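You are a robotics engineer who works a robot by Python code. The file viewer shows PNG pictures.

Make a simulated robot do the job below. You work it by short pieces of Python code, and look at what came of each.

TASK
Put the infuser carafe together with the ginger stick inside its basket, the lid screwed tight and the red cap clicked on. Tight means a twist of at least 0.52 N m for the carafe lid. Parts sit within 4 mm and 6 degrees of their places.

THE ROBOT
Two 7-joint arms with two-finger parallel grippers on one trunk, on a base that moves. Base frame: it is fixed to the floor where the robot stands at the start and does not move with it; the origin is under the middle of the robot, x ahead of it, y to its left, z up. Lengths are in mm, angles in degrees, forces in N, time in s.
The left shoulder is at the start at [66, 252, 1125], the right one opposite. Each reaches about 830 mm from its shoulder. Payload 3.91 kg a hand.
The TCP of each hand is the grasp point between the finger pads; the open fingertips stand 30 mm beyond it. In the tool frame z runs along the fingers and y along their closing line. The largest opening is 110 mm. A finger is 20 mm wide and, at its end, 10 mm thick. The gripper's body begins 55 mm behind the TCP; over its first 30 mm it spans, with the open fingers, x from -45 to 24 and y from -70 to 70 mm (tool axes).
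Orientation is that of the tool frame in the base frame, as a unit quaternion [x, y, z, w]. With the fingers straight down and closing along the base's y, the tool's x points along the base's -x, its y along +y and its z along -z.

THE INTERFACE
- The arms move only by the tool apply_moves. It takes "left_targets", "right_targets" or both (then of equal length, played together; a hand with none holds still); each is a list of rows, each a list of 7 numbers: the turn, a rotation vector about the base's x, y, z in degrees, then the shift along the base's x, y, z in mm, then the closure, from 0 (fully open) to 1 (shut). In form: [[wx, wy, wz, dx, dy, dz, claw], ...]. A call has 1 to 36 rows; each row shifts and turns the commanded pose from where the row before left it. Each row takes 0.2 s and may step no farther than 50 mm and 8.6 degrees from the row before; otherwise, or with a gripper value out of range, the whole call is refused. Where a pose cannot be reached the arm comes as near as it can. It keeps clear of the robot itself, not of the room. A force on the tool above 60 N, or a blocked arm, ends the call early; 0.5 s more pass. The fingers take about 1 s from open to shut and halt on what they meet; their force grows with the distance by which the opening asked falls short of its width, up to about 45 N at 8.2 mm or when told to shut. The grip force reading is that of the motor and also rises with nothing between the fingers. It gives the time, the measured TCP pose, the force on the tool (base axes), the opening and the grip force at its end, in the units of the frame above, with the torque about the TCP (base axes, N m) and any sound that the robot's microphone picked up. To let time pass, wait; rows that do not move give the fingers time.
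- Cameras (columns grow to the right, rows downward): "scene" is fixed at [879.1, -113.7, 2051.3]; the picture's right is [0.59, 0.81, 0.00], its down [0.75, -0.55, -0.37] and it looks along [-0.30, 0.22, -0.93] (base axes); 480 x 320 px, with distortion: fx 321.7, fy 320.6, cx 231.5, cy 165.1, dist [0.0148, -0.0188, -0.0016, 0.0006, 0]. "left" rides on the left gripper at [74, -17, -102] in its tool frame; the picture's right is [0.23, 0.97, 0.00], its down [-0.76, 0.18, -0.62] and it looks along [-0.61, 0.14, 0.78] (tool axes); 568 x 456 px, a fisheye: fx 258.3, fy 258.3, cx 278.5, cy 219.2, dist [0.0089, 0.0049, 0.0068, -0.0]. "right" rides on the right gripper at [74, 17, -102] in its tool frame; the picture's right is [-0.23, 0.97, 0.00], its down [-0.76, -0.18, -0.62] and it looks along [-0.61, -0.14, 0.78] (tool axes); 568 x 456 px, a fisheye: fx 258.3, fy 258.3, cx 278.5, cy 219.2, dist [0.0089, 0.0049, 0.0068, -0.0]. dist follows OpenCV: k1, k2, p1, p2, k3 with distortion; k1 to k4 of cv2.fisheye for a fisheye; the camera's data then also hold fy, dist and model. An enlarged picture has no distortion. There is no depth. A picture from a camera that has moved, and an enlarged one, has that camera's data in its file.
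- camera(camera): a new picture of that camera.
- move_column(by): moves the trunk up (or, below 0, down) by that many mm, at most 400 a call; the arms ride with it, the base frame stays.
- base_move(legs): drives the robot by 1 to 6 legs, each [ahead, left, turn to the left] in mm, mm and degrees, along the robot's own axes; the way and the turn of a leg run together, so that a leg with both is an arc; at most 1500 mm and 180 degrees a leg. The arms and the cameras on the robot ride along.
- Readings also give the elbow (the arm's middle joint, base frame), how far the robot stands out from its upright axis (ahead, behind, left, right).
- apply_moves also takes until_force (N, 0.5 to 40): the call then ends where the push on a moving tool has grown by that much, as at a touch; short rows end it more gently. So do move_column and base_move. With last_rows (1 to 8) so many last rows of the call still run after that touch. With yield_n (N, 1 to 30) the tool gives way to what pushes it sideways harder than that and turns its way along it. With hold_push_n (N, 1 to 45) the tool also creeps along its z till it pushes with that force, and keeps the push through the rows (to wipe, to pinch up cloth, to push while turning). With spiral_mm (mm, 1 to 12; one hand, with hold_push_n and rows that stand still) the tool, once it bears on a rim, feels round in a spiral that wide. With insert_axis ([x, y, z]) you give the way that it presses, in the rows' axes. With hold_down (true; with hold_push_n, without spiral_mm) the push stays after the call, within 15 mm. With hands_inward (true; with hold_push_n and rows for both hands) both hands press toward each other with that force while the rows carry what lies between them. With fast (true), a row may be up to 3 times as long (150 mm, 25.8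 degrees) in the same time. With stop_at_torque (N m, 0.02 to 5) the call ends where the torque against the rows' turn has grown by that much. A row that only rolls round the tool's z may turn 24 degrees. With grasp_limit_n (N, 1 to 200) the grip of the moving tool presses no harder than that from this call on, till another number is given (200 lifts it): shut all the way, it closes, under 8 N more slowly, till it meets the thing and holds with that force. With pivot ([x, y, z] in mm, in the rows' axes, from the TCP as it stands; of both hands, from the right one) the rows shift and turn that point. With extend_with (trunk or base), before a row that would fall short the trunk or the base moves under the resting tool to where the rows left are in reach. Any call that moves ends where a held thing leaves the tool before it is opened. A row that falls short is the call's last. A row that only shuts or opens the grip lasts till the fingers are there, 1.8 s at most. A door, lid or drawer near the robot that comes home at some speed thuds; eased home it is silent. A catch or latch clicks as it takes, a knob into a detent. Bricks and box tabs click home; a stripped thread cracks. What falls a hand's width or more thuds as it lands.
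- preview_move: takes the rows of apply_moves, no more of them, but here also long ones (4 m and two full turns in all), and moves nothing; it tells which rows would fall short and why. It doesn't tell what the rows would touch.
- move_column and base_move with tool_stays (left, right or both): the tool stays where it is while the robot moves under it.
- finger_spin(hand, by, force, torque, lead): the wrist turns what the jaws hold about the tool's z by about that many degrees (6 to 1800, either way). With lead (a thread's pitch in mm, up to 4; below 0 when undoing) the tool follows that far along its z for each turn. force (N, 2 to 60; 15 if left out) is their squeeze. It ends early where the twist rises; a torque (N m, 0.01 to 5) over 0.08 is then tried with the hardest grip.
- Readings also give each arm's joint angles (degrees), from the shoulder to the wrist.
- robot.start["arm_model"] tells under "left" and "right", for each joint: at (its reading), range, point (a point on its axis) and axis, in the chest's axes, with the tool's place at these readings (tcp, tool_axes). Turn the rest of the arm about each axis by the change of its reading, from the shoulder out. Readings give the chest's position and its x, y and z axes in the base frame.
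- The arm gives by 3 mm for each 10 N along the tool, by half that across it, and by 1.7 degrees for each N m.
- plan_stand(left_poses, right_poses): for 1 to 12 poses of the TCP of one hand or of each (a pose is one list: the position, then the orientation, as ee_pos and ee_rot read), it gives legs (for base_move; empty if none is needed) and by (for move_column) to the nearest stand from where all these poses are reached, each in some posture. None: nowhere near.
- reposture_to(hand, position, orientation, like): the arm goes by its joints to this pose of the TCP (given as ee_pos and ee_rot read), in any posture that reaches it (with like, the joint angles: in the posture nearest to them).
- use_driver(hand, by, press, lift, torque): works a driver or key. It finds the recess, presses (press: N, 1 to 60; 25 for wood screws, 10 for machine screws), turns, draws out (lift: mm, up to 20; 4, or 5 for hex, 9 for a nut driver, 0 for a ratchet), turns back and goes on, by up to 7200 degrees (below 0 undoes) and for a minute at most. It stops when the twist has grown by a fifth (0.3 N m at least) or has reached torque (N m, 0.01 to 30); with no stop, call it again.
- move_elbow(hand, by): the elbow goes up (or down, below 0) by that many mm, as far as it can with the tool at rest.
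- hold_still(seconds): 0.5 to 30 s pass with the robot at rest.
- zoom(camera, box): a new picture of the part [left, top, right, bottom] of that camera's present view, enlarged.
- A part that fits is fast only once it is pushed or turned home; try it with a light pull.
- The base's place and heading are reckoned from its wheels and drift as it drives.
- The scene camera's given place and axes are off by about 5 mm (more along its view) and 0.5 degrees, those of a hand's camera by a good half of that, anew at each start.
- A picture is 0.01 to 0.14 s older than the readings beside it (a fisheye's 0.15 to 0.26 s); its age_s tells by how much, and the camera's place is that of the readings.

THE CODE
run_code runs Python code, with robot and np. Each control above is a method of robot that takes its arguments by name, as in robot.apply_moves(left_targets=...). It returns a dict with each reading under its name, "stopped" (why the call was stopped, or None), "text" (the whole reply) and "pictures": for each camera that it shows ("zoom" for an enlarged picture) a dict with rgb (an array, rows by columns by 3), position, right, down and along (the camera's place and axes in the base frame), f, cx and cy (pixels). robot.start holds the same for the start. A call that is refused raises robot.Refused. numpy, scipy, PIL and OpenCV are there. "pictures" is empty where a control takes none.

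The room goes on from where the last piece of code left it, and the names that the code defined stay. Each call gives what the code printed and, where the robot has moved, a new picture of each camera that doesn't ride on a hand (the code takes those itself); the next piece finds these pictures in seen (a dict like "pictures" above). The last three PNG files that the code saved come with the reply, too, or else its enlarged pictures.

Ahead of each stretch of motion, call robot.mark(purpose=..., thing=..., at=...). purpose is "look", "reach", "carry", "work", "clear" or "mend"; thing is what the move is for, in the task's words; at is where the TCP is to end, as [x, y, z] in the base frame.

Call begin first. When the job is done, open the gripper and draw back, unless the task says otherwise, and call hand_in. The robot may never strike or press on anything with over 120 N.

Request:
begin()

```text
The code runs in /workdir/runs/start0.
time_s: 0.0
left_ee_pos: [441.6, 391.6, 1147.5]
left_ee_rot: [0.0, 1.0, 0.001, 0.0]
left_force: [-0.5, -0.1, -0.3]
left_torque: [-0.04, -0.03, 0.01]
left_grip_width: 110.0
left_finger_force: 0.0
left_joint angles: [9.6, 126.7, 30.6, 101.0, 125.5, -90.4, 26.9]
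left_elbow: [155.8, 509.2, 1319.8]
right_ee_pos: [398.5, -421.5, 1165.7]
right_ee_rot: [0.0, 1.0, -0.001, 0.0]
right_force: [0.0, 0.4, -0.6]
right_torque: [0.0, -0.02, 0.01]
right_grip_width: 110.1
right_finger_force: 0.0
right_joint angles: [19.0, 119.2, 28.7, 104.6, -57.1, 98.6, -153.2]
right_elbow: [120.1, -536.8, 1294.3]
trunk travel left (down, up): [-389.0, 125.0]
robot x, y, heading: [-0.3, -0.8, 0.3]
stands out: [492.0, 295.0, 589.0, 614.0]
chest position: [47.3, -0.3, 1135.2]
chest axes: [[0.8844, 0.0, -0.4667], [0.0, 1.0, 0.0], [0.4667, 0.0, 0.8844]]
at 0 s; pictures: scene
```

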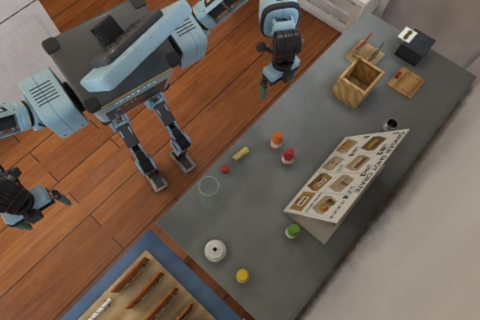

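```python
import numpy as np, cv2
from PIL import Image
print(robot.start.keys())
print(robot.start['arm_model'])
def save(p,name):
    Image.fromarray(np.asarray(p['rgb']).astype(np.uint8)).save(name)
z1=robot.zoom(camera='scene',box=[170,120,310,230])
p=z1['pictures']['zoom']; print({k:v for k,v in p.items() if k!='rgb'}, p['rgb'].shape)
save(p,'a.png')
z2=robot.zoom(camera='scene',box=[275,115,425,250]); save(z2['pictures']['zoom'],'b.png')
z3=robot.zoom(camera='scene',box=[310,10,480,140]); save(z3['pictures']['zoom'],'c.png')
```

```text
dict_keys(['stopped', 'text', 'time_s', 'left_ee_pos', 'left_ee_rot', 'left_force', 'left_torque', 'left_grip_width', 'left_finger_force', 'left_joint angles', 'left_elbow', 'right_ee_pos', 'right_ee_rot', 'right_force', 'right_torque', 'right_grip_width', 'right_finger_force', 'right_joint angles', 'right_elbow', 'trunk travel left (down, up)', 'robot x, y, heading', 'stands out', 'chest position', 'chest axes', 'pictures', 'arm_model'])
{'left': {'at': [9.56, 126.74, 30.59, 100.97, 125.46, -90.4, 26.85], 'range': [[-66.0, 170.0], [-23.0, 147.0], [-147.0, 147.0], [2.0, 144.0], [-164.0, 164.0], [-115.0, 115.0], [-172.0, 172.0]], 'point': [[20.0, 182.0, 0.0], [20.0, 252.0, 0.0], [10.1, 332.0, 58.9], [10.4, 509.5, 212.7], [89.2, 487.0, 274.7], [253.3, 392.8, 363.1], [279.0, 392.8, 314.4]], 'axis': [[0.0, -1.0, 0.0], [0.9861, 0.0, 0.166], [0.0993, -0.8013, -0.5899], [0.6164, 0.515, -0.5957], [-0.7858, 0.4513, -0.4229], [-0.3992, -0.8924, -0.2107], [-0.4669, 0.0001, 0.8843]], 'slides': [False, False, False, False, False, False, False], 'tcp': [342.0, 392.7, 195.1], 'tool_axes': [[-0.8843, -0.0004, -0.4669], [-0.0003, 1.0, -0.0003], [0.4669, -0.0001, -0.8843]]}, 'right': {'at': [19.02, 119.21, 28.65, 104.58, -57.11, 98.56, -153.18], 'range':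 [[-66.0, 170.0], [-23.0, 147.0], [-147.0, 147.0], [2.0, 144.0], [-164.0, 164.0], [-115.0, 115.0], [-172.0, 172.0]], 'point': [[20.0, -182.0, 0.0], [20.0, -252.0, 0.0], [4.1, -339.1, 46.1], [-12.1, -535.5, 174.0], [58.4, -515.2, 245.9], [206.9, -422.0, 359.5], [232.6, -422.0, 310.8]], 'axis': [[0.0, -1.0, 0.0], [-0.9454, 0.0, -0.3258], [-0.159, -0.8729, 0.4613], [-0.7029, 0.4282, 0.568], [0.711, 0.4462, 0.5435], [-0.3991, 0.8924, -0.2106], [0.4667, 0.0, -0.8844]], 'slides': [False, False, False, False, False, False, False], 'tcp': [295.6, -422.0, 191.4], 'tool_axes': [[-0.8844, 0.0, -0.4667], [0.0, 1.0, 0.0], [0.4667, 0.0, -0.8844]]}}
{'position': array([ 879.1, -113.7, 2051.3]), 'right': array([0.5897, 0.8076, 0.    ]), 'down': array([ 0.7511, -0.5485, -0.3674]), 'along': array([-0.2967,  0.2167, -0.93  ]), 'f': 932.6, 'cx': 215.3, 'cy': 130.9, 'age_s': 0.122} (320, 480, 3)
at 0 s; pictures: a.png, b.png, c.png
```

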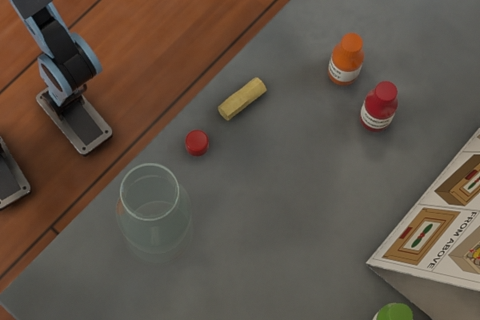

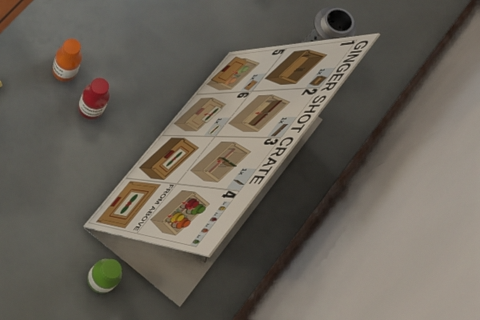

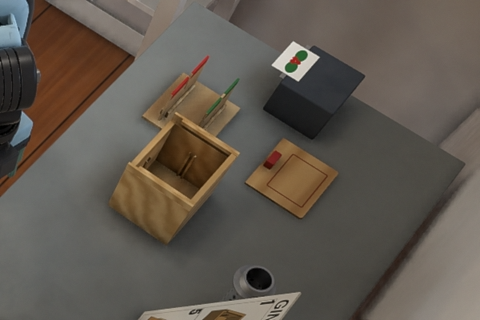

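```python
Z={}
def zm(name,cam,box):
    r=robot.zoom(camera=cam,box=box); p=r['pictures']['zoom']; Z[name]=p; return p
def montage(ps,name,cols=2,scale=1.5):
    ims=[cv2.resize(np.asarray(p['rgb'] if isinstance(p,dict) else p).astype(np.uint8),None,fx=scale,fy=scale,interpolation=cv2.INTER_CUBIC) for p in ps]
    h=max(i.shape[0] for i in ims); w=max(i.shape[1] for i in ims)
    rows=(len(ims)+cols-1)//cols
    M=np.zeros((rows*h,cols*w,3),np.uint8)
    for k,i in enumerate(ims):
        M[(k//cols)*h:(k//cols)*h+i.shape[0],(k%cols)*w:(k%cols)*w+i.shape[1]]=i
    Image.fromarray(M).save(name)
zm('carafe','scene',[170,165,250,218]); zm('lid','scene',[180,225,260,278]); zm('basket','scene',[350,98,430,151]); zm('ginger','scene',[195,135,275,188])
for n in ['carafe','lid','basket']:
    montage([Z[n]],n+'.png',1,2)
    print({k:v for k,v in Z[n].items() if k!='rgb'})
```

```text
{'position': array([ 879.1, -113.7, 2051.3]), 'right': array([0.5897, 0.8076, 0.    ]), 'down': array([ 0.7511, -0.5485, -0.3674]), 'along': array([-0.2967,  0.2167, -0.93  ]), 'f': 1929.4, 'cx': 368.9, 'cy': 0.9, 'age_s': 0.122}
{'position': array([ 879.1, -113.7, 2051.3]), 'right': array([0.5897, 0.8076, 0.    ]), 'down': array([ 0.7511, -0.5485, -0.3674]), 'along': array([-0.2967,  0.2167, -0.93  ]), 'f': 1929.4, 'cx': 308.9, 'cy': -360.1, 'age_s': 0.122}
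{'position': array([ 879.1, -113.7, 2051.3]), 'right': array([0.5897, 0.8076, 0.    ]), 'down': array([ 0.7511, -0.5485, -0.3674]), 'along': array([-0.2967,  0.2167, -0.93  ]), 'f': 1938.5, 'cx': -711.5, 'cy': 403.8, 'age_s': 0.122}
at 0 s; pictures: carafe.png, lid.png, basket.png
```

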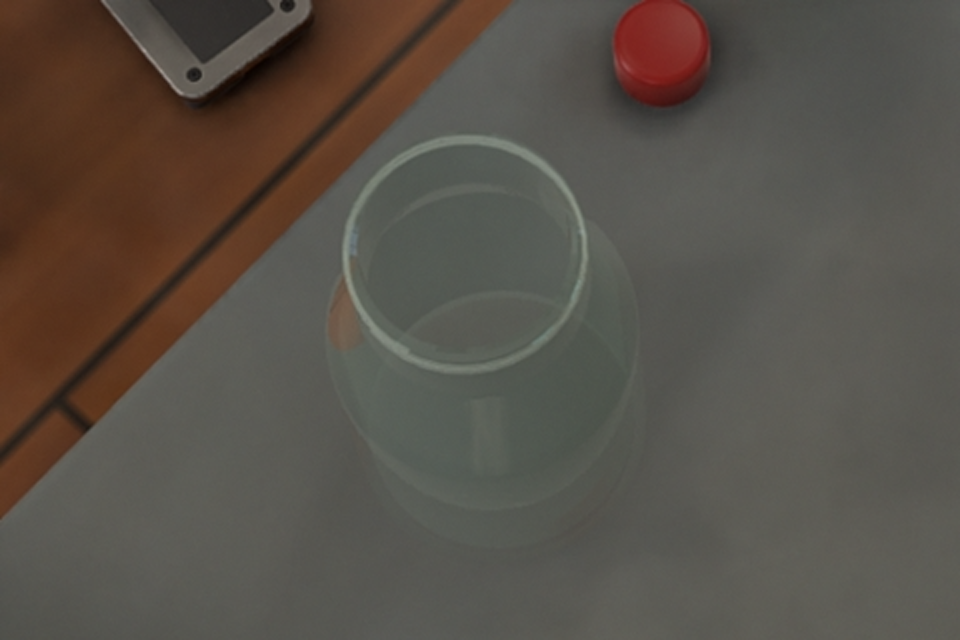

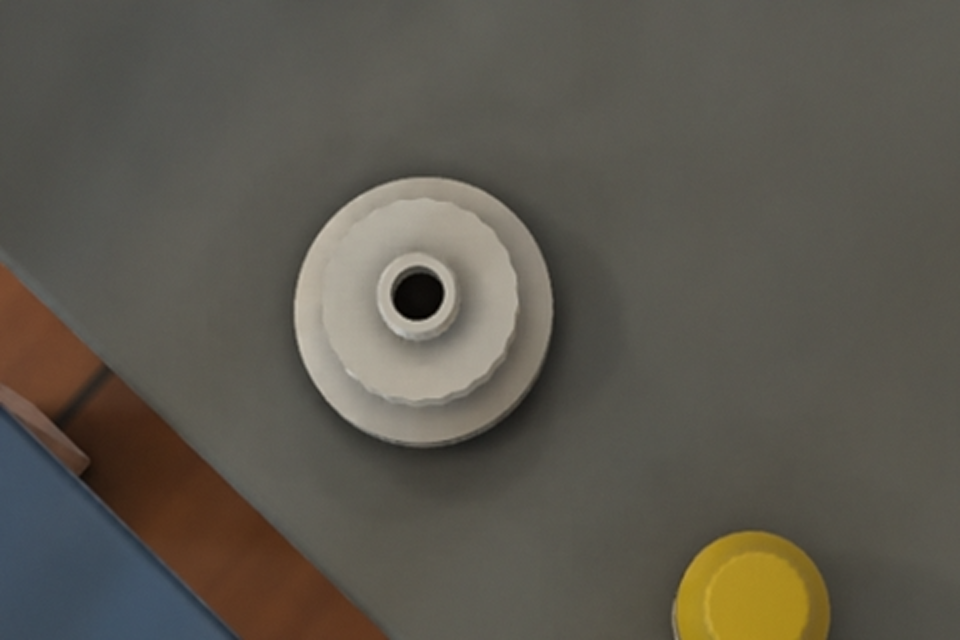

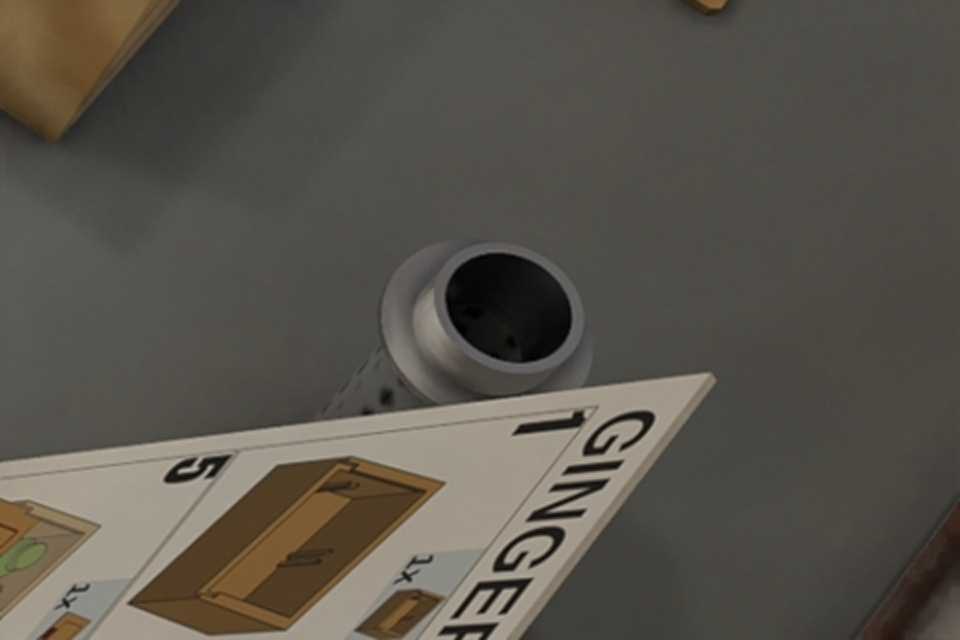

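```python
L=robot.camera(camera='left')['pictures']['left']; R=robot.camera(camera='right')['pictures']['right']
print({k:v for k,v in L.items() if k!='rgb'});print({k:v for k,v in R.items() if k!='rgb'})
montage([L],'l.png',1,2);montage([R],'r.png',1,2); montage([Z['ginger']],'g.png',1,2)
```

```text
{'position': array([ 366.9,  375.1, 1250.7]), 'right': array([-0.226 ,  0.9741, -0.0016]), 'down': array([0.761 , 0.1776, 0.624 ]), 'along': array([ 0.6081,  0.1399, -0.7815]), 'f': 258.3, 'cx': 278.5, 'cy': 219.2, 'fy': 258.3, 'dist': array([ 0.0089,  0.0049,  0.0068, -0.    ]), 'model': 'fisheye', 'age_s': 0.184}
{'position': array([ 324.7, -404.1, 1268.3]), 'right': array([2.255e-01, 9.742e-01, 6.000e-04]), 'down': array([ 0.7623, -0.1769,  0.6226]), 'along': array([ 0.6068, -0.1399, -0.7825]), 'f': 258.3, 'cx': 278.5, 'cy': 219.2, 'fy': 258.3, 'dist': array([ 0.0089,  0.0049,  0.0068, -0.    ]), 'model': 'fisheye', 'age_s': 0.229}
at 0 s; pictures: l.png, r.png, g.png
```

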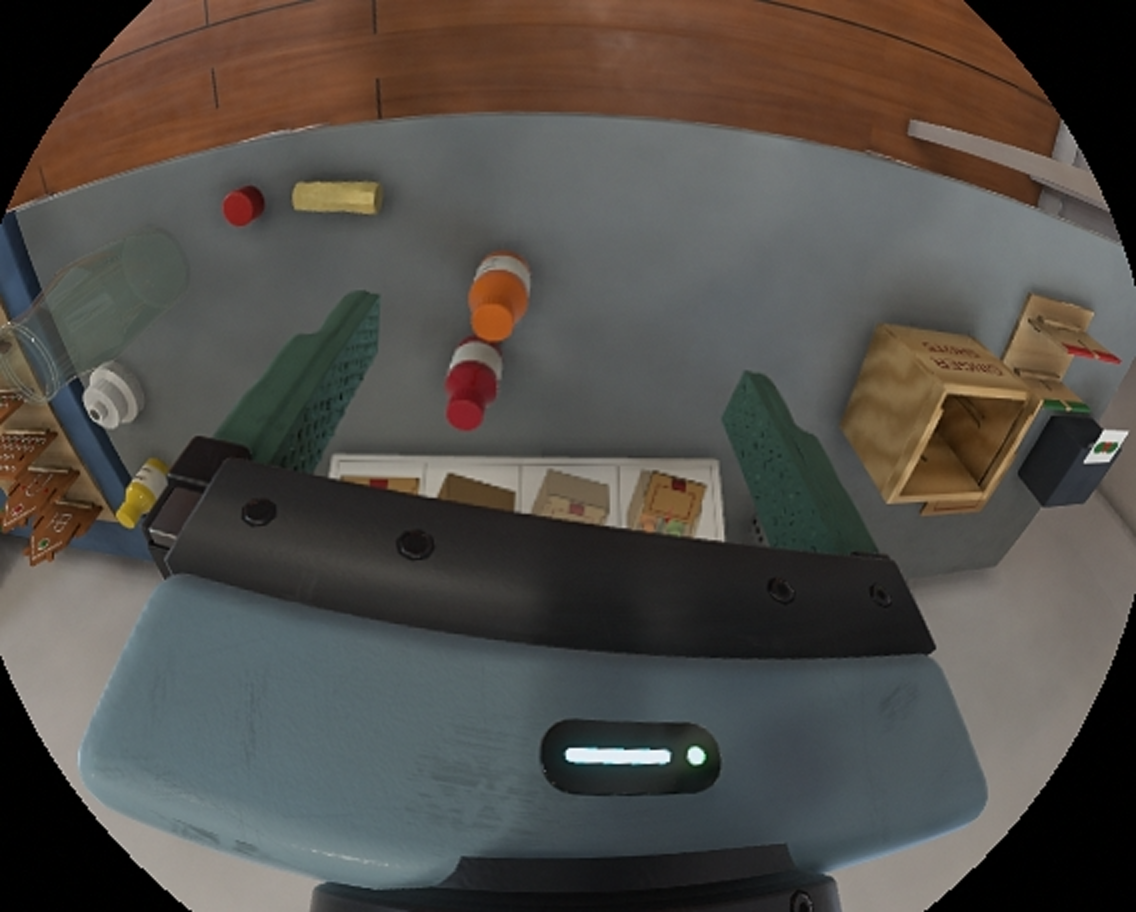

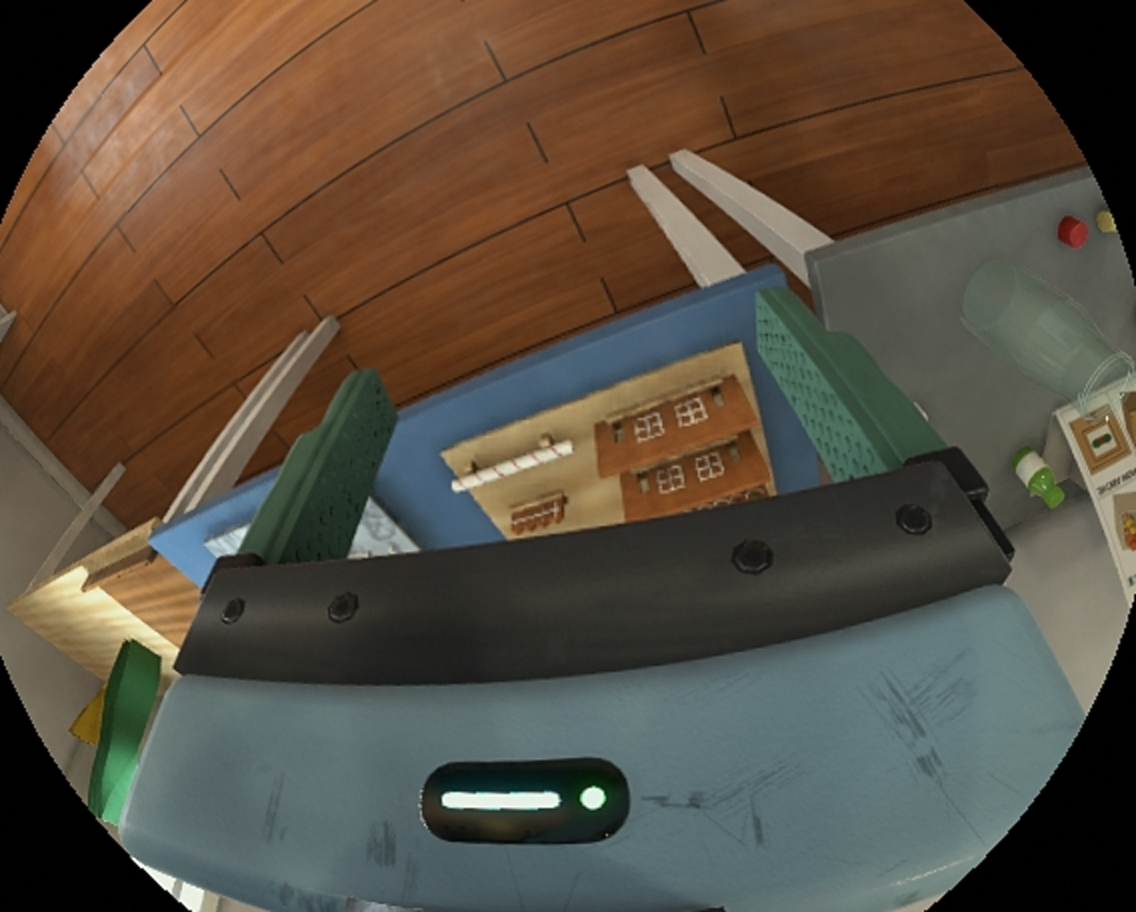

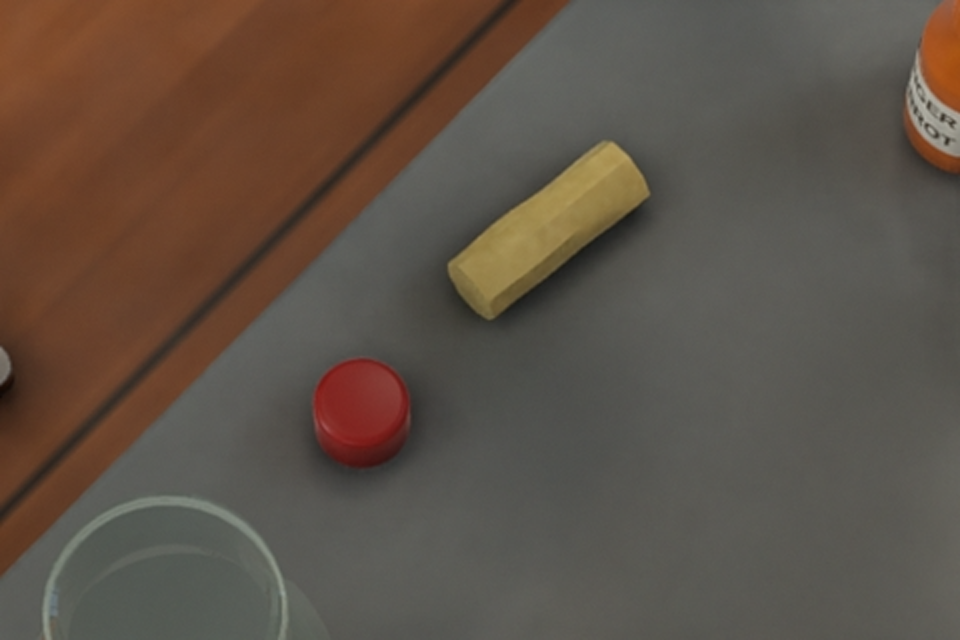

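```python
from scipy.spatial.transform import Rotation as Rot
from scipy.optimize import least_squares
def ray(p,u,v):
    f=p['f']; fy=p.get('fy',f)
    if p.get('dist') is not None and np.any(p.get('dist')):
        K=np.array([[f,0,p['cx']],[0,fy,p['cy']],[0,0,1.]])
        pt=np.array([[[u,v]]],float)
        if p.get('model')=='fisheye':
            x=(u-p['cx'])/f; y=(v-p['cy'])/fy; td=np.hypot(x,y); k=p['dist']; t=td
            for _ in range(20): t=td/(1+k[0]*t**2+k[1]*t**4+k[2]*t**6+k[3]*t**8)
            d=np.sin(t)*(x*p['right']+y*p['down'])/max(td,1e-9)+np.cos(t)*p['along']
            return np.array(p['position']),d/np.linalg.norm(d)
        x,y=cv2.undistortPoints(pt,K,np.array(p['dist']))[0,0]
    else: x=(u-p['cx'])/f; y=(v-p['cy'])/fy
    d=x*np.array(p['right'])+y*np.array(p['down'])+np.array(p['along'])
    return np.array(p['position']),d/np.linalg.norm(d)
def proj(p,P):
    P=np.atleast_2d(P)-p['position']; x=P@p['right']; y=P@p['down']; z=P@p['along']
    f=p['f']; fy=p.get('fy',f)
    if p.get('dist') is not None and np.any(p.get('dist')):
        k=p['dist']
        if p.get('model')=='fisheye':
            r=np.hypot(x,y); t=np.arctan2(r,z); td=t*(1+k[0]*t**2+k[1]*t**4+k[2]*t**6+k[3]*t**8)
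            return np.c_[p['cx']+f*td*x/r,p['cy']+fy*td*y/r]
        a=x/z;b=y/z;r2=a*a+b*b; s=1+k[0]*r2+k[1]*r2**2+k[4]*r2**3
        return np.c_[p['cx']+f*(a*s+2*k[2]*a*b+k[3]*(r2+2*a*a)),p['cy']+fy*(b*s+k[2]*(r2+2*b*b)+2*k[3]*a*b)]
    return np.c_[p['cx']+f*x/z,p['cy']+fy*y/z]
def atz(p,u,v,z):
    o,d=ray(p,u,v); return o+d*(z-o[2])/d[2]
def tri(rs):
    A=np.zeros((3,3));b=np.zeros(3)
    for o,d in rs:
        M=np.eye(3)-np.outer(d,d);A+=M;b+=M@o
    P=np.linalg.solve(A,b)
    return P,[round(float(np.linalg.norm(np.cross(P-o,d))),1) for o,d in rs]
def h(u): return (u+0.5)/2-0.5
def r2(p,u,v): return ray(p,h(u),h(v))
def a2(p,u,v,z): return atz(p,h(u),h(v),z)
np.set_printoptions(precision=1,suppress=True)
print('cap',tri([r2(Z['ginger'],362,402),r2(L,238,208),r2(R,1076,234)]))
print('ginger',tri([r2(Z['ginger'],548,229),r2(L,337,197)]))
print('lid spout',tri([r2(Z['lid'],418,293),r2(L,93,413)]))
zm('Lcar','left',[0,100,120,220]); zm('Rcar','right',[448,100,568,220]); zm('Lg','left',[100,60,200,140])
for n in ['Lcar','Rcar','Lg']:
    montage([Z[n]],n+'.png',1,2)
    print({k:v for k,v in Z[n].items() if k!='rgb'},Z[n]['rgb'].shape)
```

```text
cap (array([492.6, 133.8, 861.2]), [3.3, 2.4, 1.6])
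ginger (array([478. , 222.4, 854.5]), [2.3, 2.3])
lid spout (array([729.1, -82. , 896.6]), [4.6, 4.6])
{'position': array([ 366.9,  375.1, 1250.7]), 'right': array([-0.2,  1. , -0. ]), 'down': array([0.8, 0.2, 0.6]), 'along': array([ 0.6,  0.1, -0.8]), 'f': 264.3, 'cx': 566.5, 'cy': 566.5, 'age_s': 0.184} (568, 568, 3)
{'position': array([ 324.7, -404.1, 1268.3]), 'right': array([0.2, 1. , 0. ]), 'down': array([ 0.8, -0.2,  0.6]), 'along': array([ 0.6, -0.1, -0.8]), 'f': 264.2, 'cx': 1.3, 'cy': 566.4, 'age_s': 0.229} (568, 568, 3)
{'position': array([ 366.9,  375.1, 1250.7]), 'right': array([-0.2,  1. , -0. ]), 'down': array([0.8, 0.2, 0.6]), 'along': array([ 0.6,  0.1, -0.8]), 'f': 885.6, 'cx': 854.4, 'cy': 809.6, 'age_s': 0.184} (568, 568, 3)
at 0 s; pictures: Lcar.png, Rcar.png, Lg.png
```

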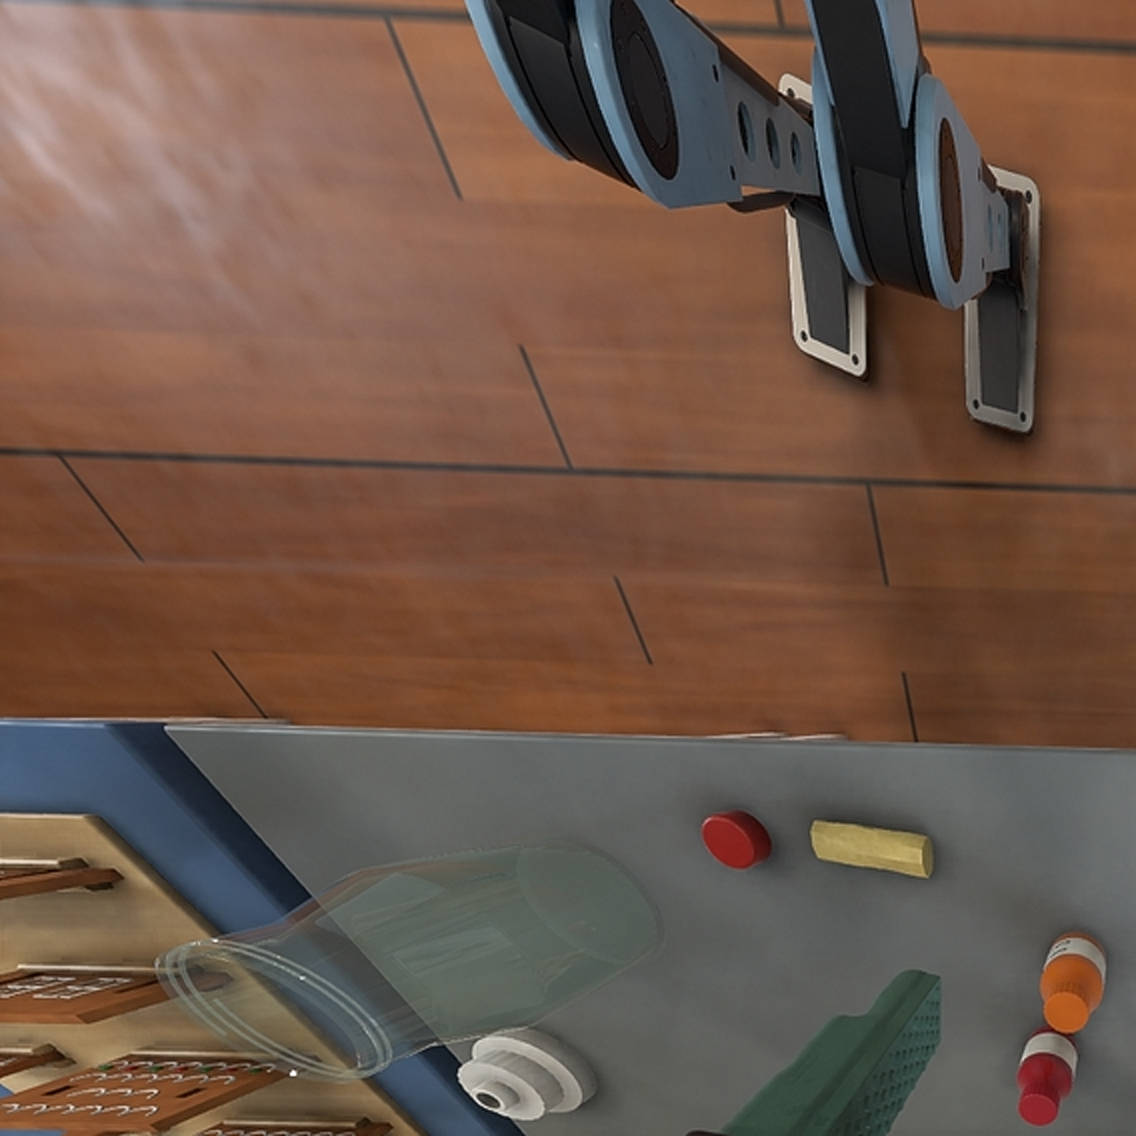

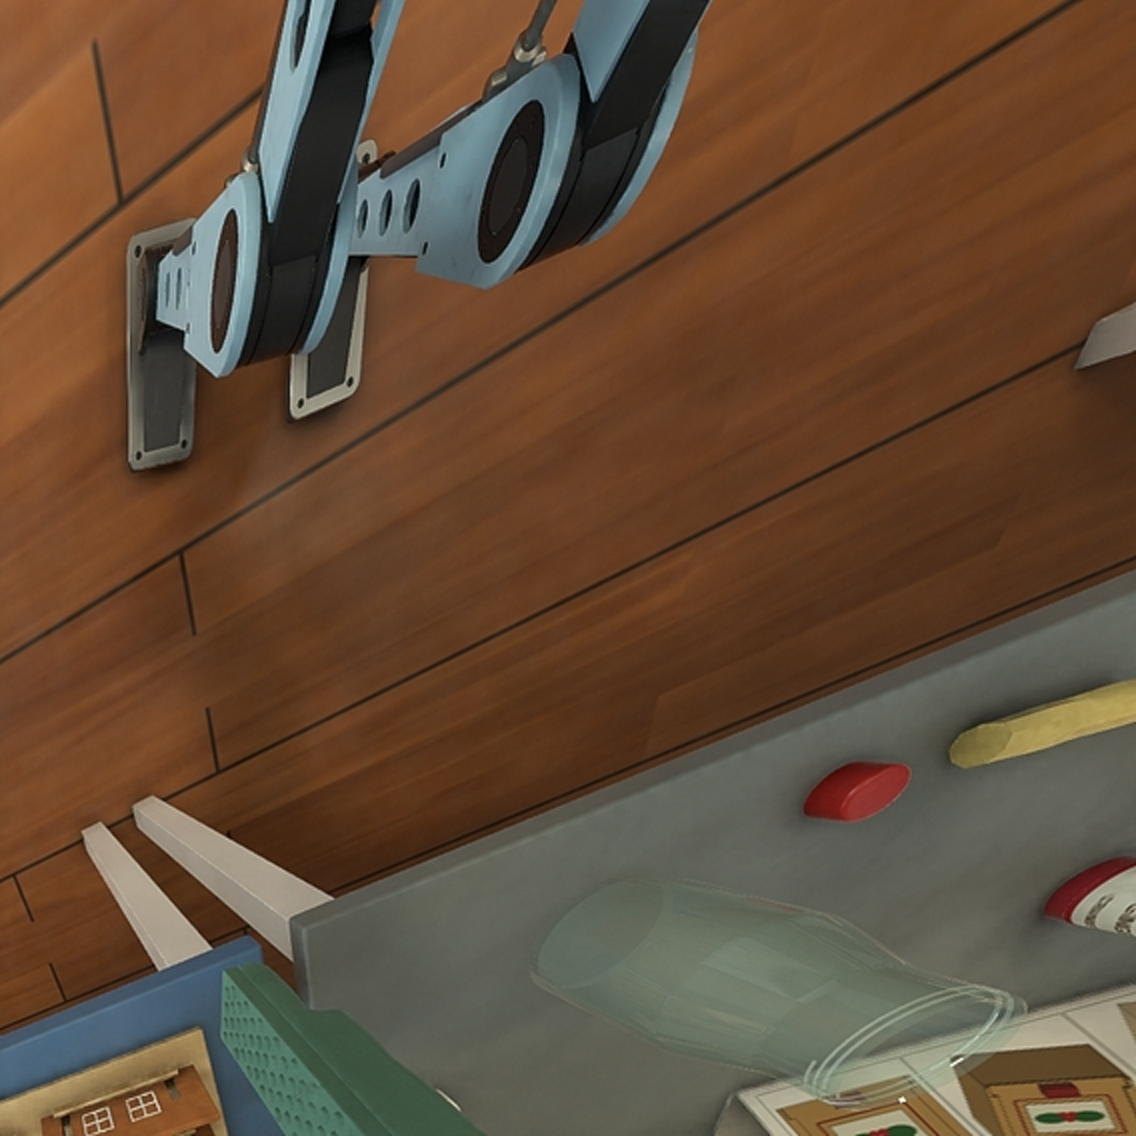

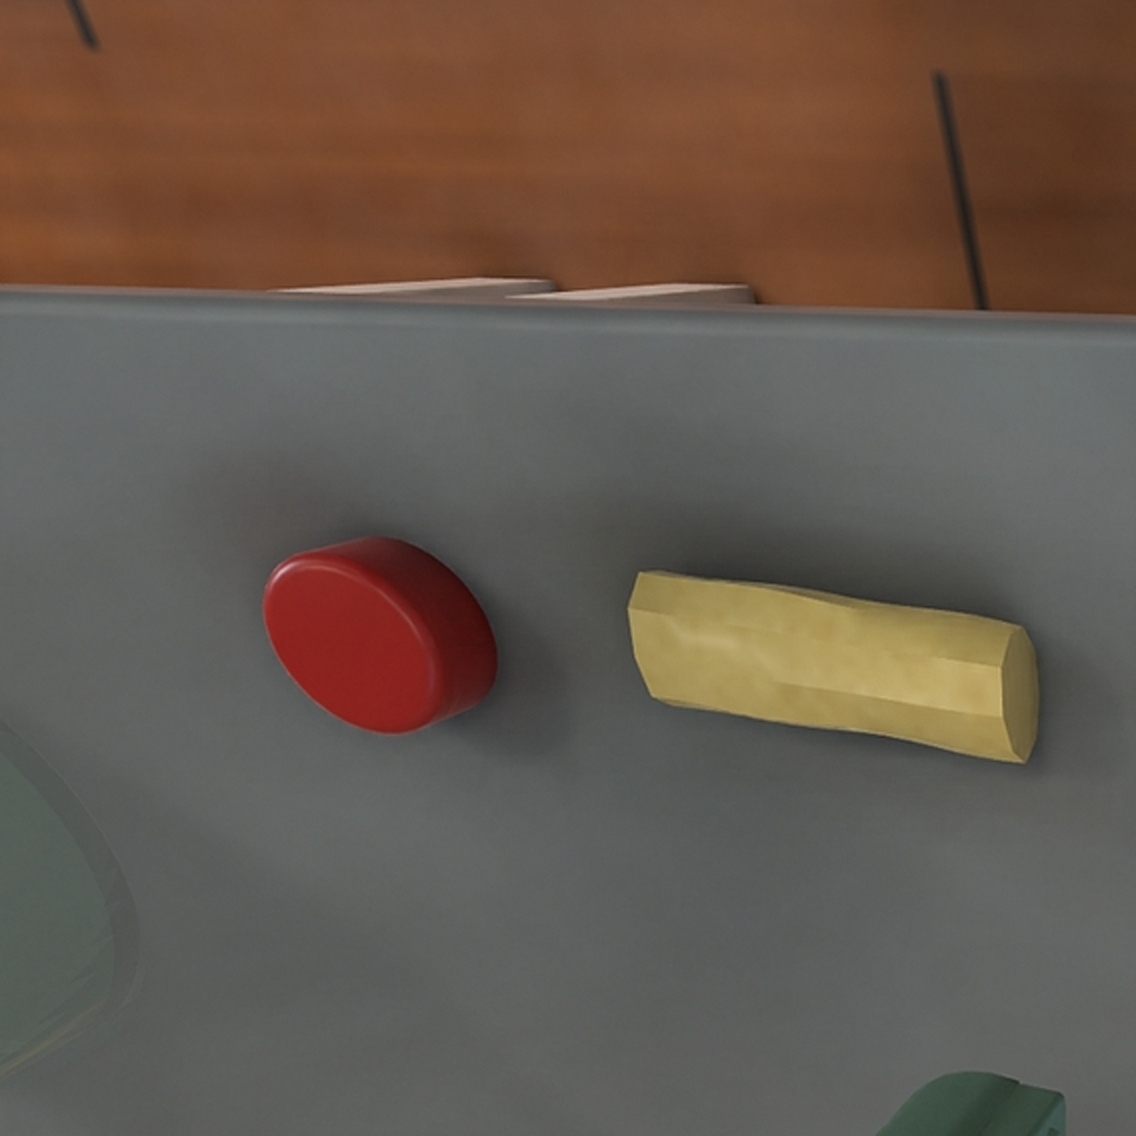

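```python
np.set_printoptions(precision=2,suppress=True)
def fitcirc(obs,x0,fixz=None,fixr=None):
    # obs: list of (pic, [(u,v) in 2x px])
    def un(x):
        return x[0],x[1],(x[2] if fixz is None else fixz),(x[3] if fixr is None else fixr)
    def res(x):
        cx,cy,z,r=un(x);out=[]
        for p,pts in obs:
            for u,v in pts:
                P=a2(p,u,v,z); out.append(np.hypot(P[0]-cx,P[1]-cy)-r)
        return out
    s=least_squares(res,x0); return np.array(un(s.x)),np.round(s.fun,1)
rimS=(Z['carafe'],[(465,135),(465,375),(343,255),(588,250),(378,170),(552,168),(380,340),(552,338)])
rimL=(Z['Lcar'],[(157,965),(200,946),(300,985),(374,1060),(340,1080),(240,1048),(180,1002)])
rimR=(Z['Rcar'],[(822,1090),(850,1104),(940,1075),(1026,1008),(990,991),(900,1020)])
print('rim',fitcirc([rimS,rimL,rimR],[550,30,1050,35]))
print('base',fitcirc([(Z['carafe'],[(500,548),(620,480),(400,510),(490,291),(420,315),(560,315)]),(Z['Lcar'],[(663,930),(620,863),(560,842),(640,975)]),(Z['Rcar'],[(532,965),(570,905),(640,878),(545,988)])],[550,30,850,40]))
print('captop',fitcirc([(Z['ginger'],[(362,358),(314,402),(410,402),(362,446)]),(Z['Lg'],[(264,605),(310,553),(400,600),(440,690),(390,734),(310,690)])],[490,130,860,15]))
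print('table corner',tri([r2(Z['Lcar'],165,727),r2(Z['Rcar'],296,917),ray(robot.start['pictures']['scene'],156,221)]))
for z in (840,):
    S=robot.start['pictures']['scene']
    for n,(u,v) in dict(c1=(156,221),c2=(366,11),c3=(476,77),signA=(284,211),signB=(325,244),green=(292,233),yellow=(242,277),orange=(276,144),red=(288,160)).items(): print(n,atz(S,u,v,z))
for z in (900,950,1000,1050):
    print(z,'basket',fitcirc([(Z['basket'],[(500,243),(435,300),(584,315),(520,374)])],[800,600,z,20],fixz=z)[0], 'sign top',a2(Z['basket'],712,375,z), atz(S,336,226,z))
print('sign left bottom', a2(L,718,460,840),a2(L,332,456,840))
```

```text
rim (array([ 564.82,   18.97, 1030.7 ,   34.08]), array([-2.9,  4.7, -2.5,  2.6, -3.5, -0.3,  1. ,  4.9,  3. ,  2.1, -0.4,
       -1.9, -4.1, -0.4,  1.3, -2.3, -3.9, -2.6,  5.3,  1.3, -1.5]))
base (array([565.99,  19.44, 847.36,  43.71]), array([-1.5,  0.4, -0.9, -0.4,  0. , -3.8, -2.2,  2.8,  0.6,  5.3, -1.3,
        1.3,  0.8, -1. ]))
captop (array([493.75, 133.23, 862.37,  15.57]), array([-0.6, -2.4,  3. ,  1. ,  1.6,  1.9, -0.4, -1.7, -1.5, -1. ]))
table corner (array([ 505.77, -202.76,  836.68]), [5.9, 6.8, 5.6])
c1 [ 508.6  -197.18  840.  ]
c2 [ 220.44 1193.9   840.  ]
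c3 [ 798.51 1313.54  840.  ]
signA [764.49 219.   840.  ]
signB [949.37 261.55 840.  ]
green [846.86 189.52 840.  ]
yellow [861.57 -54.73 840.  ]
orange [525.33 373.54 840.  ]
red [610.26 367.47 840.  ]
900 basket [749.02 786.21 900.    24.85] sign top [806.65 822.15 900.  ] [921.88 317.47 900.  ]
950 basket [754.67 747.13 950.    23.77] sign top [809.79 781.51 950.  ] [920.03 298.74 950.  ]
1000 basket [ 760.32  708.05 1000.     22.69] sign top [ 812.94  740.86 1000.  ] [ 918.17  280.02 1000.  ]
1050 basket [ 765.97  668.96 1050.     21.61] sign top [ 816.09  700.22 1050.  ] [ 916.31  261.29 1050.  ]
sign left bottom [675.42 625.12 840.  ] [767.59 208.67 840.  ]
at 0 s; pictures: none, as the robot has not moved
```

```python
zm('Lb','left',[345,225,415,285]); montage([Z['Lb']],'Lb.png',1,2)
zm('Llid','left',[30,172,80,222]); montage([Z['Llid']],'Llid.png',1,2)
zm('rob','scene',[20,0,320,200]); montage([Z['rob']],'rob.png',1,2)
def Rdown(yaw): return Rot.from_euler('z',yaw,degrees=True)*Rot.from_quat([0,1,0,0])
def pose(p,R): return [float(x) for x in list(p)+list(R.as_quat())]
r=robot.plan_stand(left_poses=[pose([757,720,995],Rdown(12)),pose([757,720,1150],Rdown(12))]); print(r['text'])
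r=robot.plan_stand(left_poses=[pose([757,720,995],Rdown(12)),pose([757,720,1150],Rdown(12)),pose([565,19,1220],Rdown(-30)),pose([565,19,1060],Rdown(-30))],right_poses=[pose([729,-82,890],Rdown(0)),pose([565,19,1080],Rdown(0)),pose([493,133,875],Rdown(0))]); print(r['text'])
```

```text
legs: [[300.0, 225.0, 0.0]]
by: 0.0
legs: [[300.0, 150.0, 0.0], [0.0, 0.0, -15.0]]
by: 100.0
at 0 s; pictures: scene, Lb.png, Llid.png, rob.png
```

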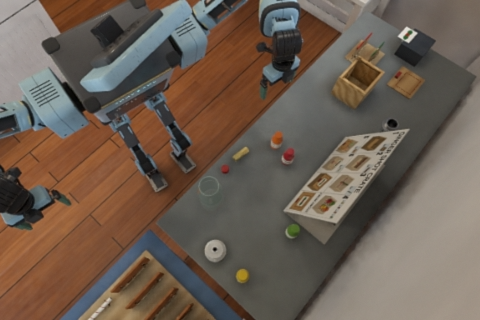

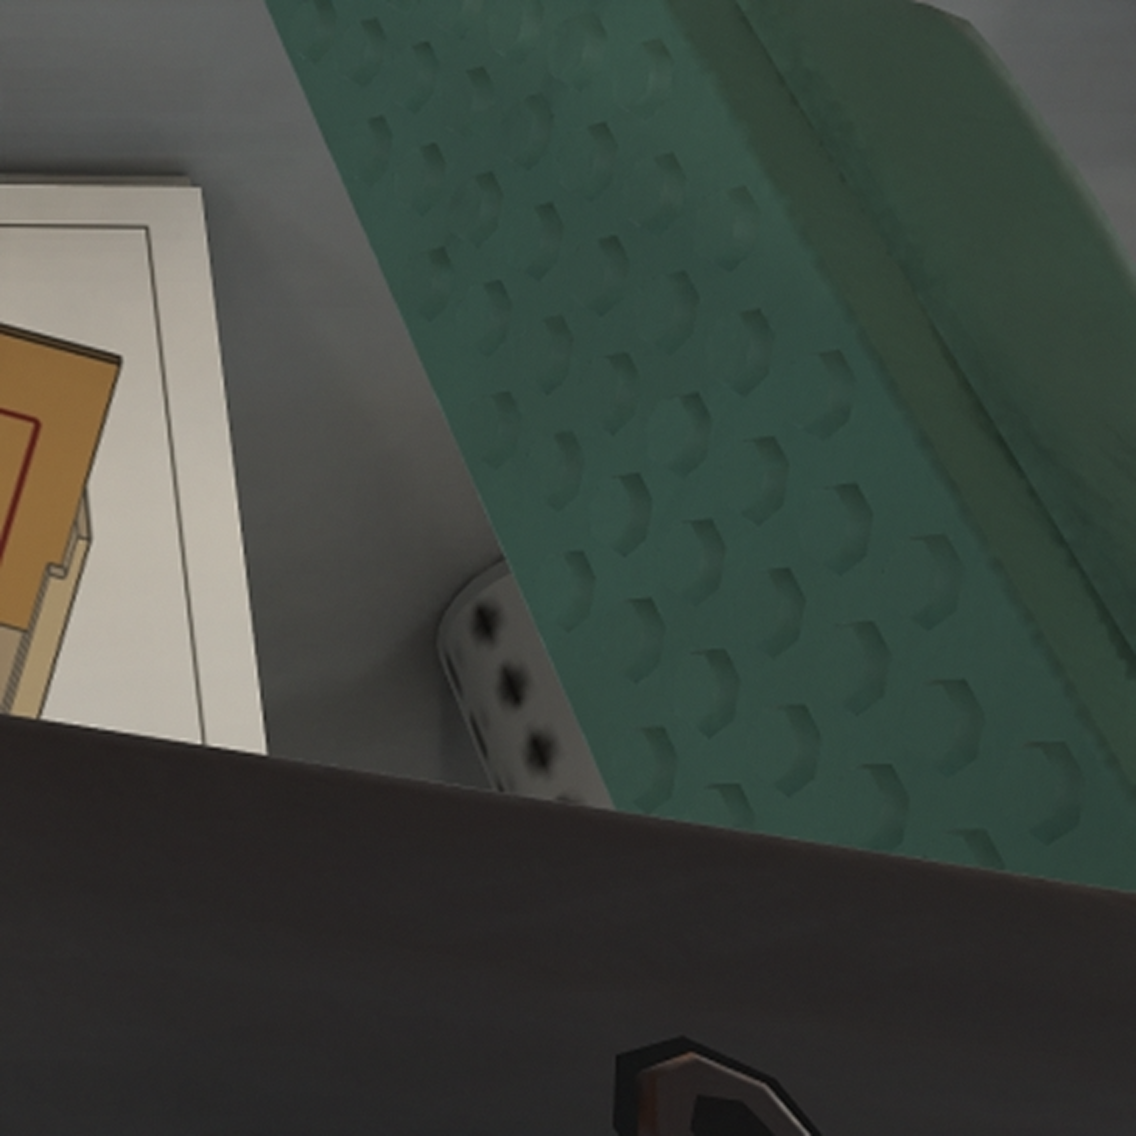

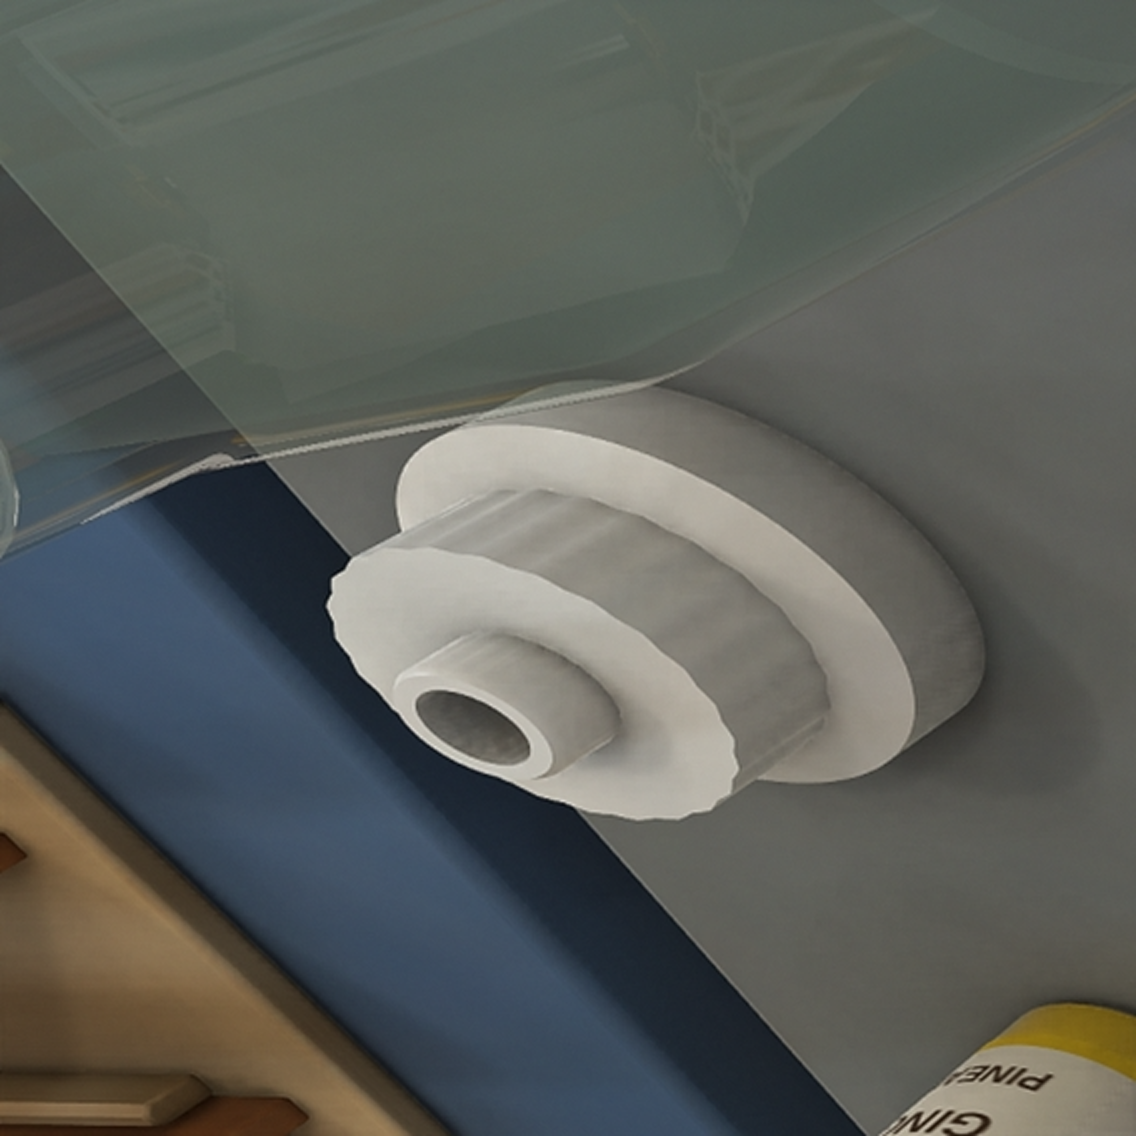

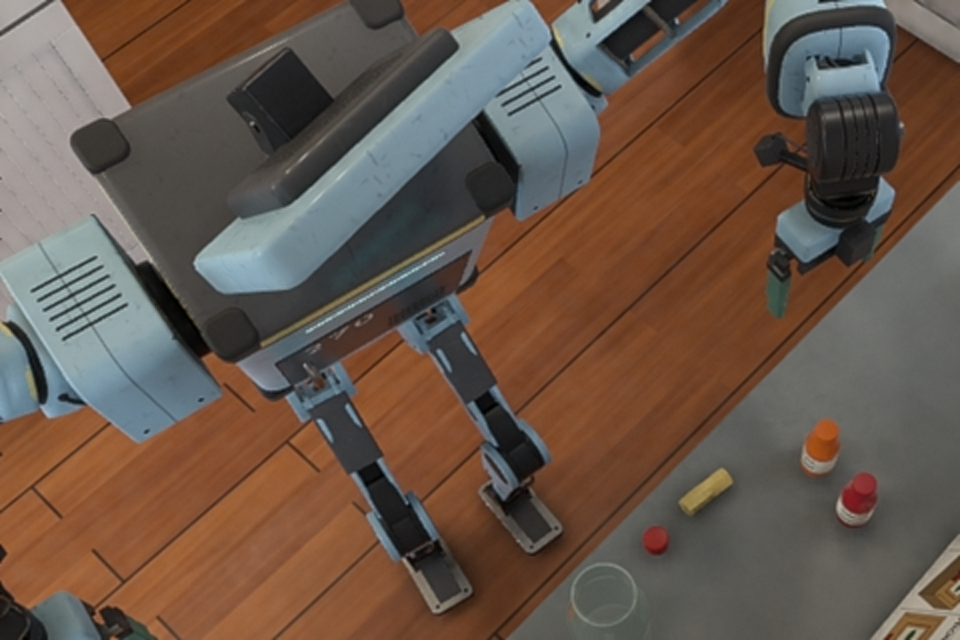

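```python
for zt in (840,845):
  for r_ in (20,23):
    print('basket foot',zt,r_,fitcirc([(Z['Lb'],[(437,635),(445,612),(465,586),(503,560)])],[760,720,zt,r_],fixz=zt,fixr=r_))
# lid from left view only, base on z=842
o=fitcirc([(Z['Llid'],[(986,660),(960,580),(880,490),(780,425),(660,387),(975,695)])],[729,-82,842,41],fixz=842);print('lid bottom',o)
sk=[(396,495),(430,438),(500,424),(650,460),(800,550),(895,655),(914,720),(880,768),(820,783)]
kn=[(328,605),(360,555),(420,548),(540,578),(650,642),(720,715),(737,765),(700,812),(640,819),(570,805)]
sp=[(393,695),(420,668),(490,685),(550,755),(520,780),(440,752)]
for n,pts in (('skirt top',sk),('knob top',kn),('spout',sp)):
    for z in (860,870,880,890,900):
        print(n,z,fitcirc([(Z['Llid'],pts)],[729,-82,z,30],fixz=z)[0])
print('scene skirt',fitcirc([(Z['lid'],[(294,310),(553,310),(424,177),(424,440)])],[729,-82,860,40],fixz=860)[0])
print('scene knob',fitcirc([(Z['lid'],[(322,300),(520,300),(421,198),(421,399)])],[729,-82,885,40],fixz=885)[0])
print('scene spout',fitcirc([(Z['lid'],[(377,293),(460,293),(418,252),(418,335)])],[729,-82,900,40],fixz=900)[0])
for z in (970,990):
  print('basket inner',fitcirc([(Z['basket'],[(500,252),(445,300),(572,315),(520,363)])],[760,720,z,20],fixz=z)[0])
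for z in (950,960,970):  
  print('basket flange',fitcirc([(Z['basket'],[(460,240),(384,305),(410,255),(592,350),(410,375),(585,382)])],[760,720,z,30],fixz=z))
```

```text
basket foot 840 20 (array([756.7 , 730.08, 840.  ,  20.  ]), array([ 0.1, -0.1, -0.1,  0.1]))
basket foot 840 23 (array([757.05, 733.27, 840.  ,  23.  ]), array([-0. ,  0. ,  0.1, -0.1]))
basket foot 845 20 (array([751.98, 726.02, 845.  ,  20.  ]), array([ 0.1, -0.1, -0.1,  0.1]))
basket foot 845 23 (array([752.33, 729.2 , 845.  ,  23.  ]), array([-0.1,  0. ,  0.1, -0.1]))
lid bottom (array([728.65, -82.98, 842.  ,  38.29]), array([-0.1, -0.5,  0.2,  0.6, -0.4,  0.3]))
skirt top 860 [729.5  -84.23 860.    38.95]
skirt top 870 [720.22 -72.47 870.    37.95]
skirt top 880 [710.94 -60.71 880.    36.96]
skirt top 890 [701.66 -48.96 890.    35.96]
skirt top 900 [692.38 -37.2  900.    34.96]
knob top 860 [ 753.4  -114.5   860.     30.92]
knob top 870 [ 743.51 -101.97  870.     30.13]
knob top 880 [733.62 -89.44 880.    29.34]
knob top 890 [723.72 -76.91 890.    28.54]
knob top 900 [713.83 -64.37 900.    27.75]
spout 860 [ 765.43 -130.52  860.     12.78]
spout 870 [ 755.23 -117.58  870.     12.45]
spout 880 [ 745.03 -104.64  880.     12.12]
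spout 890 [734.83 -91.69 890.    11.79]
spout 900 [724.63 -78.75 900.    11.47]
scene skirt [732.32 -78.91 860.    38.67]
scene knob [732.77 -78.7  885.    28.97]
scene spout [733.23 -79.05 900.    11.91]
basket inner [756.51 731.46 970.    19.82]
basket inner [758.78 715.83 990.    19.45]
basket flange (array([755.82, 736.16, 950.  ,  33.08]), array([-0.5,  0. ,  0.7, -0.3, -0.4,  0.5]))
basket flange (array([756.94, 728.45, 960.  ,  32.78]), array([-0.5,  0. ,  0.7, -0.3, -0.4,  0.5]))
basket flange (array([758.06, 720.73, 970.  ,  32.48]), array([-0.5,  0. ,  0.7, -0.3, -0.3,  0.5]))
at 0 s; pictures: none, as the robot has not moved
```

```python
ST=dict(robot.start)
def upd(r,show=True):
    for k,v in r.items():
        if k!='pictures': ST[k]=v
    if show: print(r['text'])
    return r
robot.mark(purpose='reach',thing='infuser basket',at=[756,731,990])
r=upd(robot.move_column(by=100,tool_stays='both'))
```

```text
time_s: 2.2
left_ee_pos: [441.8, 392.9, 1146.4]
left_ee_rot: [0.0, 1.0, 0.001, -0.001]
left_force: [0.2, 1.3, -0.9]
left_torque: [0.01, 0.0, -0.02]
left_grip_width: 110.0
left_finger_force: 0.1
left_joint angles: [-18.3, 129.2, 25.7, 101.3, 120.9, -73.3, 26.1]
left_elbow: [161.1, 501.6, 1412.1]
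right_ee_pos: [399.4, -422.6, 1163.8]
right_ee_rot: [0.0, 1.0, -0.001, -0.001]
right_force: [0.4, -0.4, -0.3]
right_torque: [0.0, -0.02, 0.02]
right_grip_width: 110.1
right_finger_force: 0.0
right_joint angles: [-7.9, 120.2, 22.5, 107.2, -63.4, 80.7, -153.6]
right_elbow: [114.9, -534.2, 1389.9]
trunk travel left (down, up): [-489.0, 25.0]
robot x, y, heading: [-0.3, -0.8, 0.3]
stands out: [492.0, 280.0, 581.0, 613.0]
chest position: [5.8, -0.2, 1241.7]
chest axes: [[0.9732, 0.0, -0.2302], [0.0, 1.0, 0.0], [0.2302, 0.0, 0.9732]]
at 2 s; pictures: scene
```

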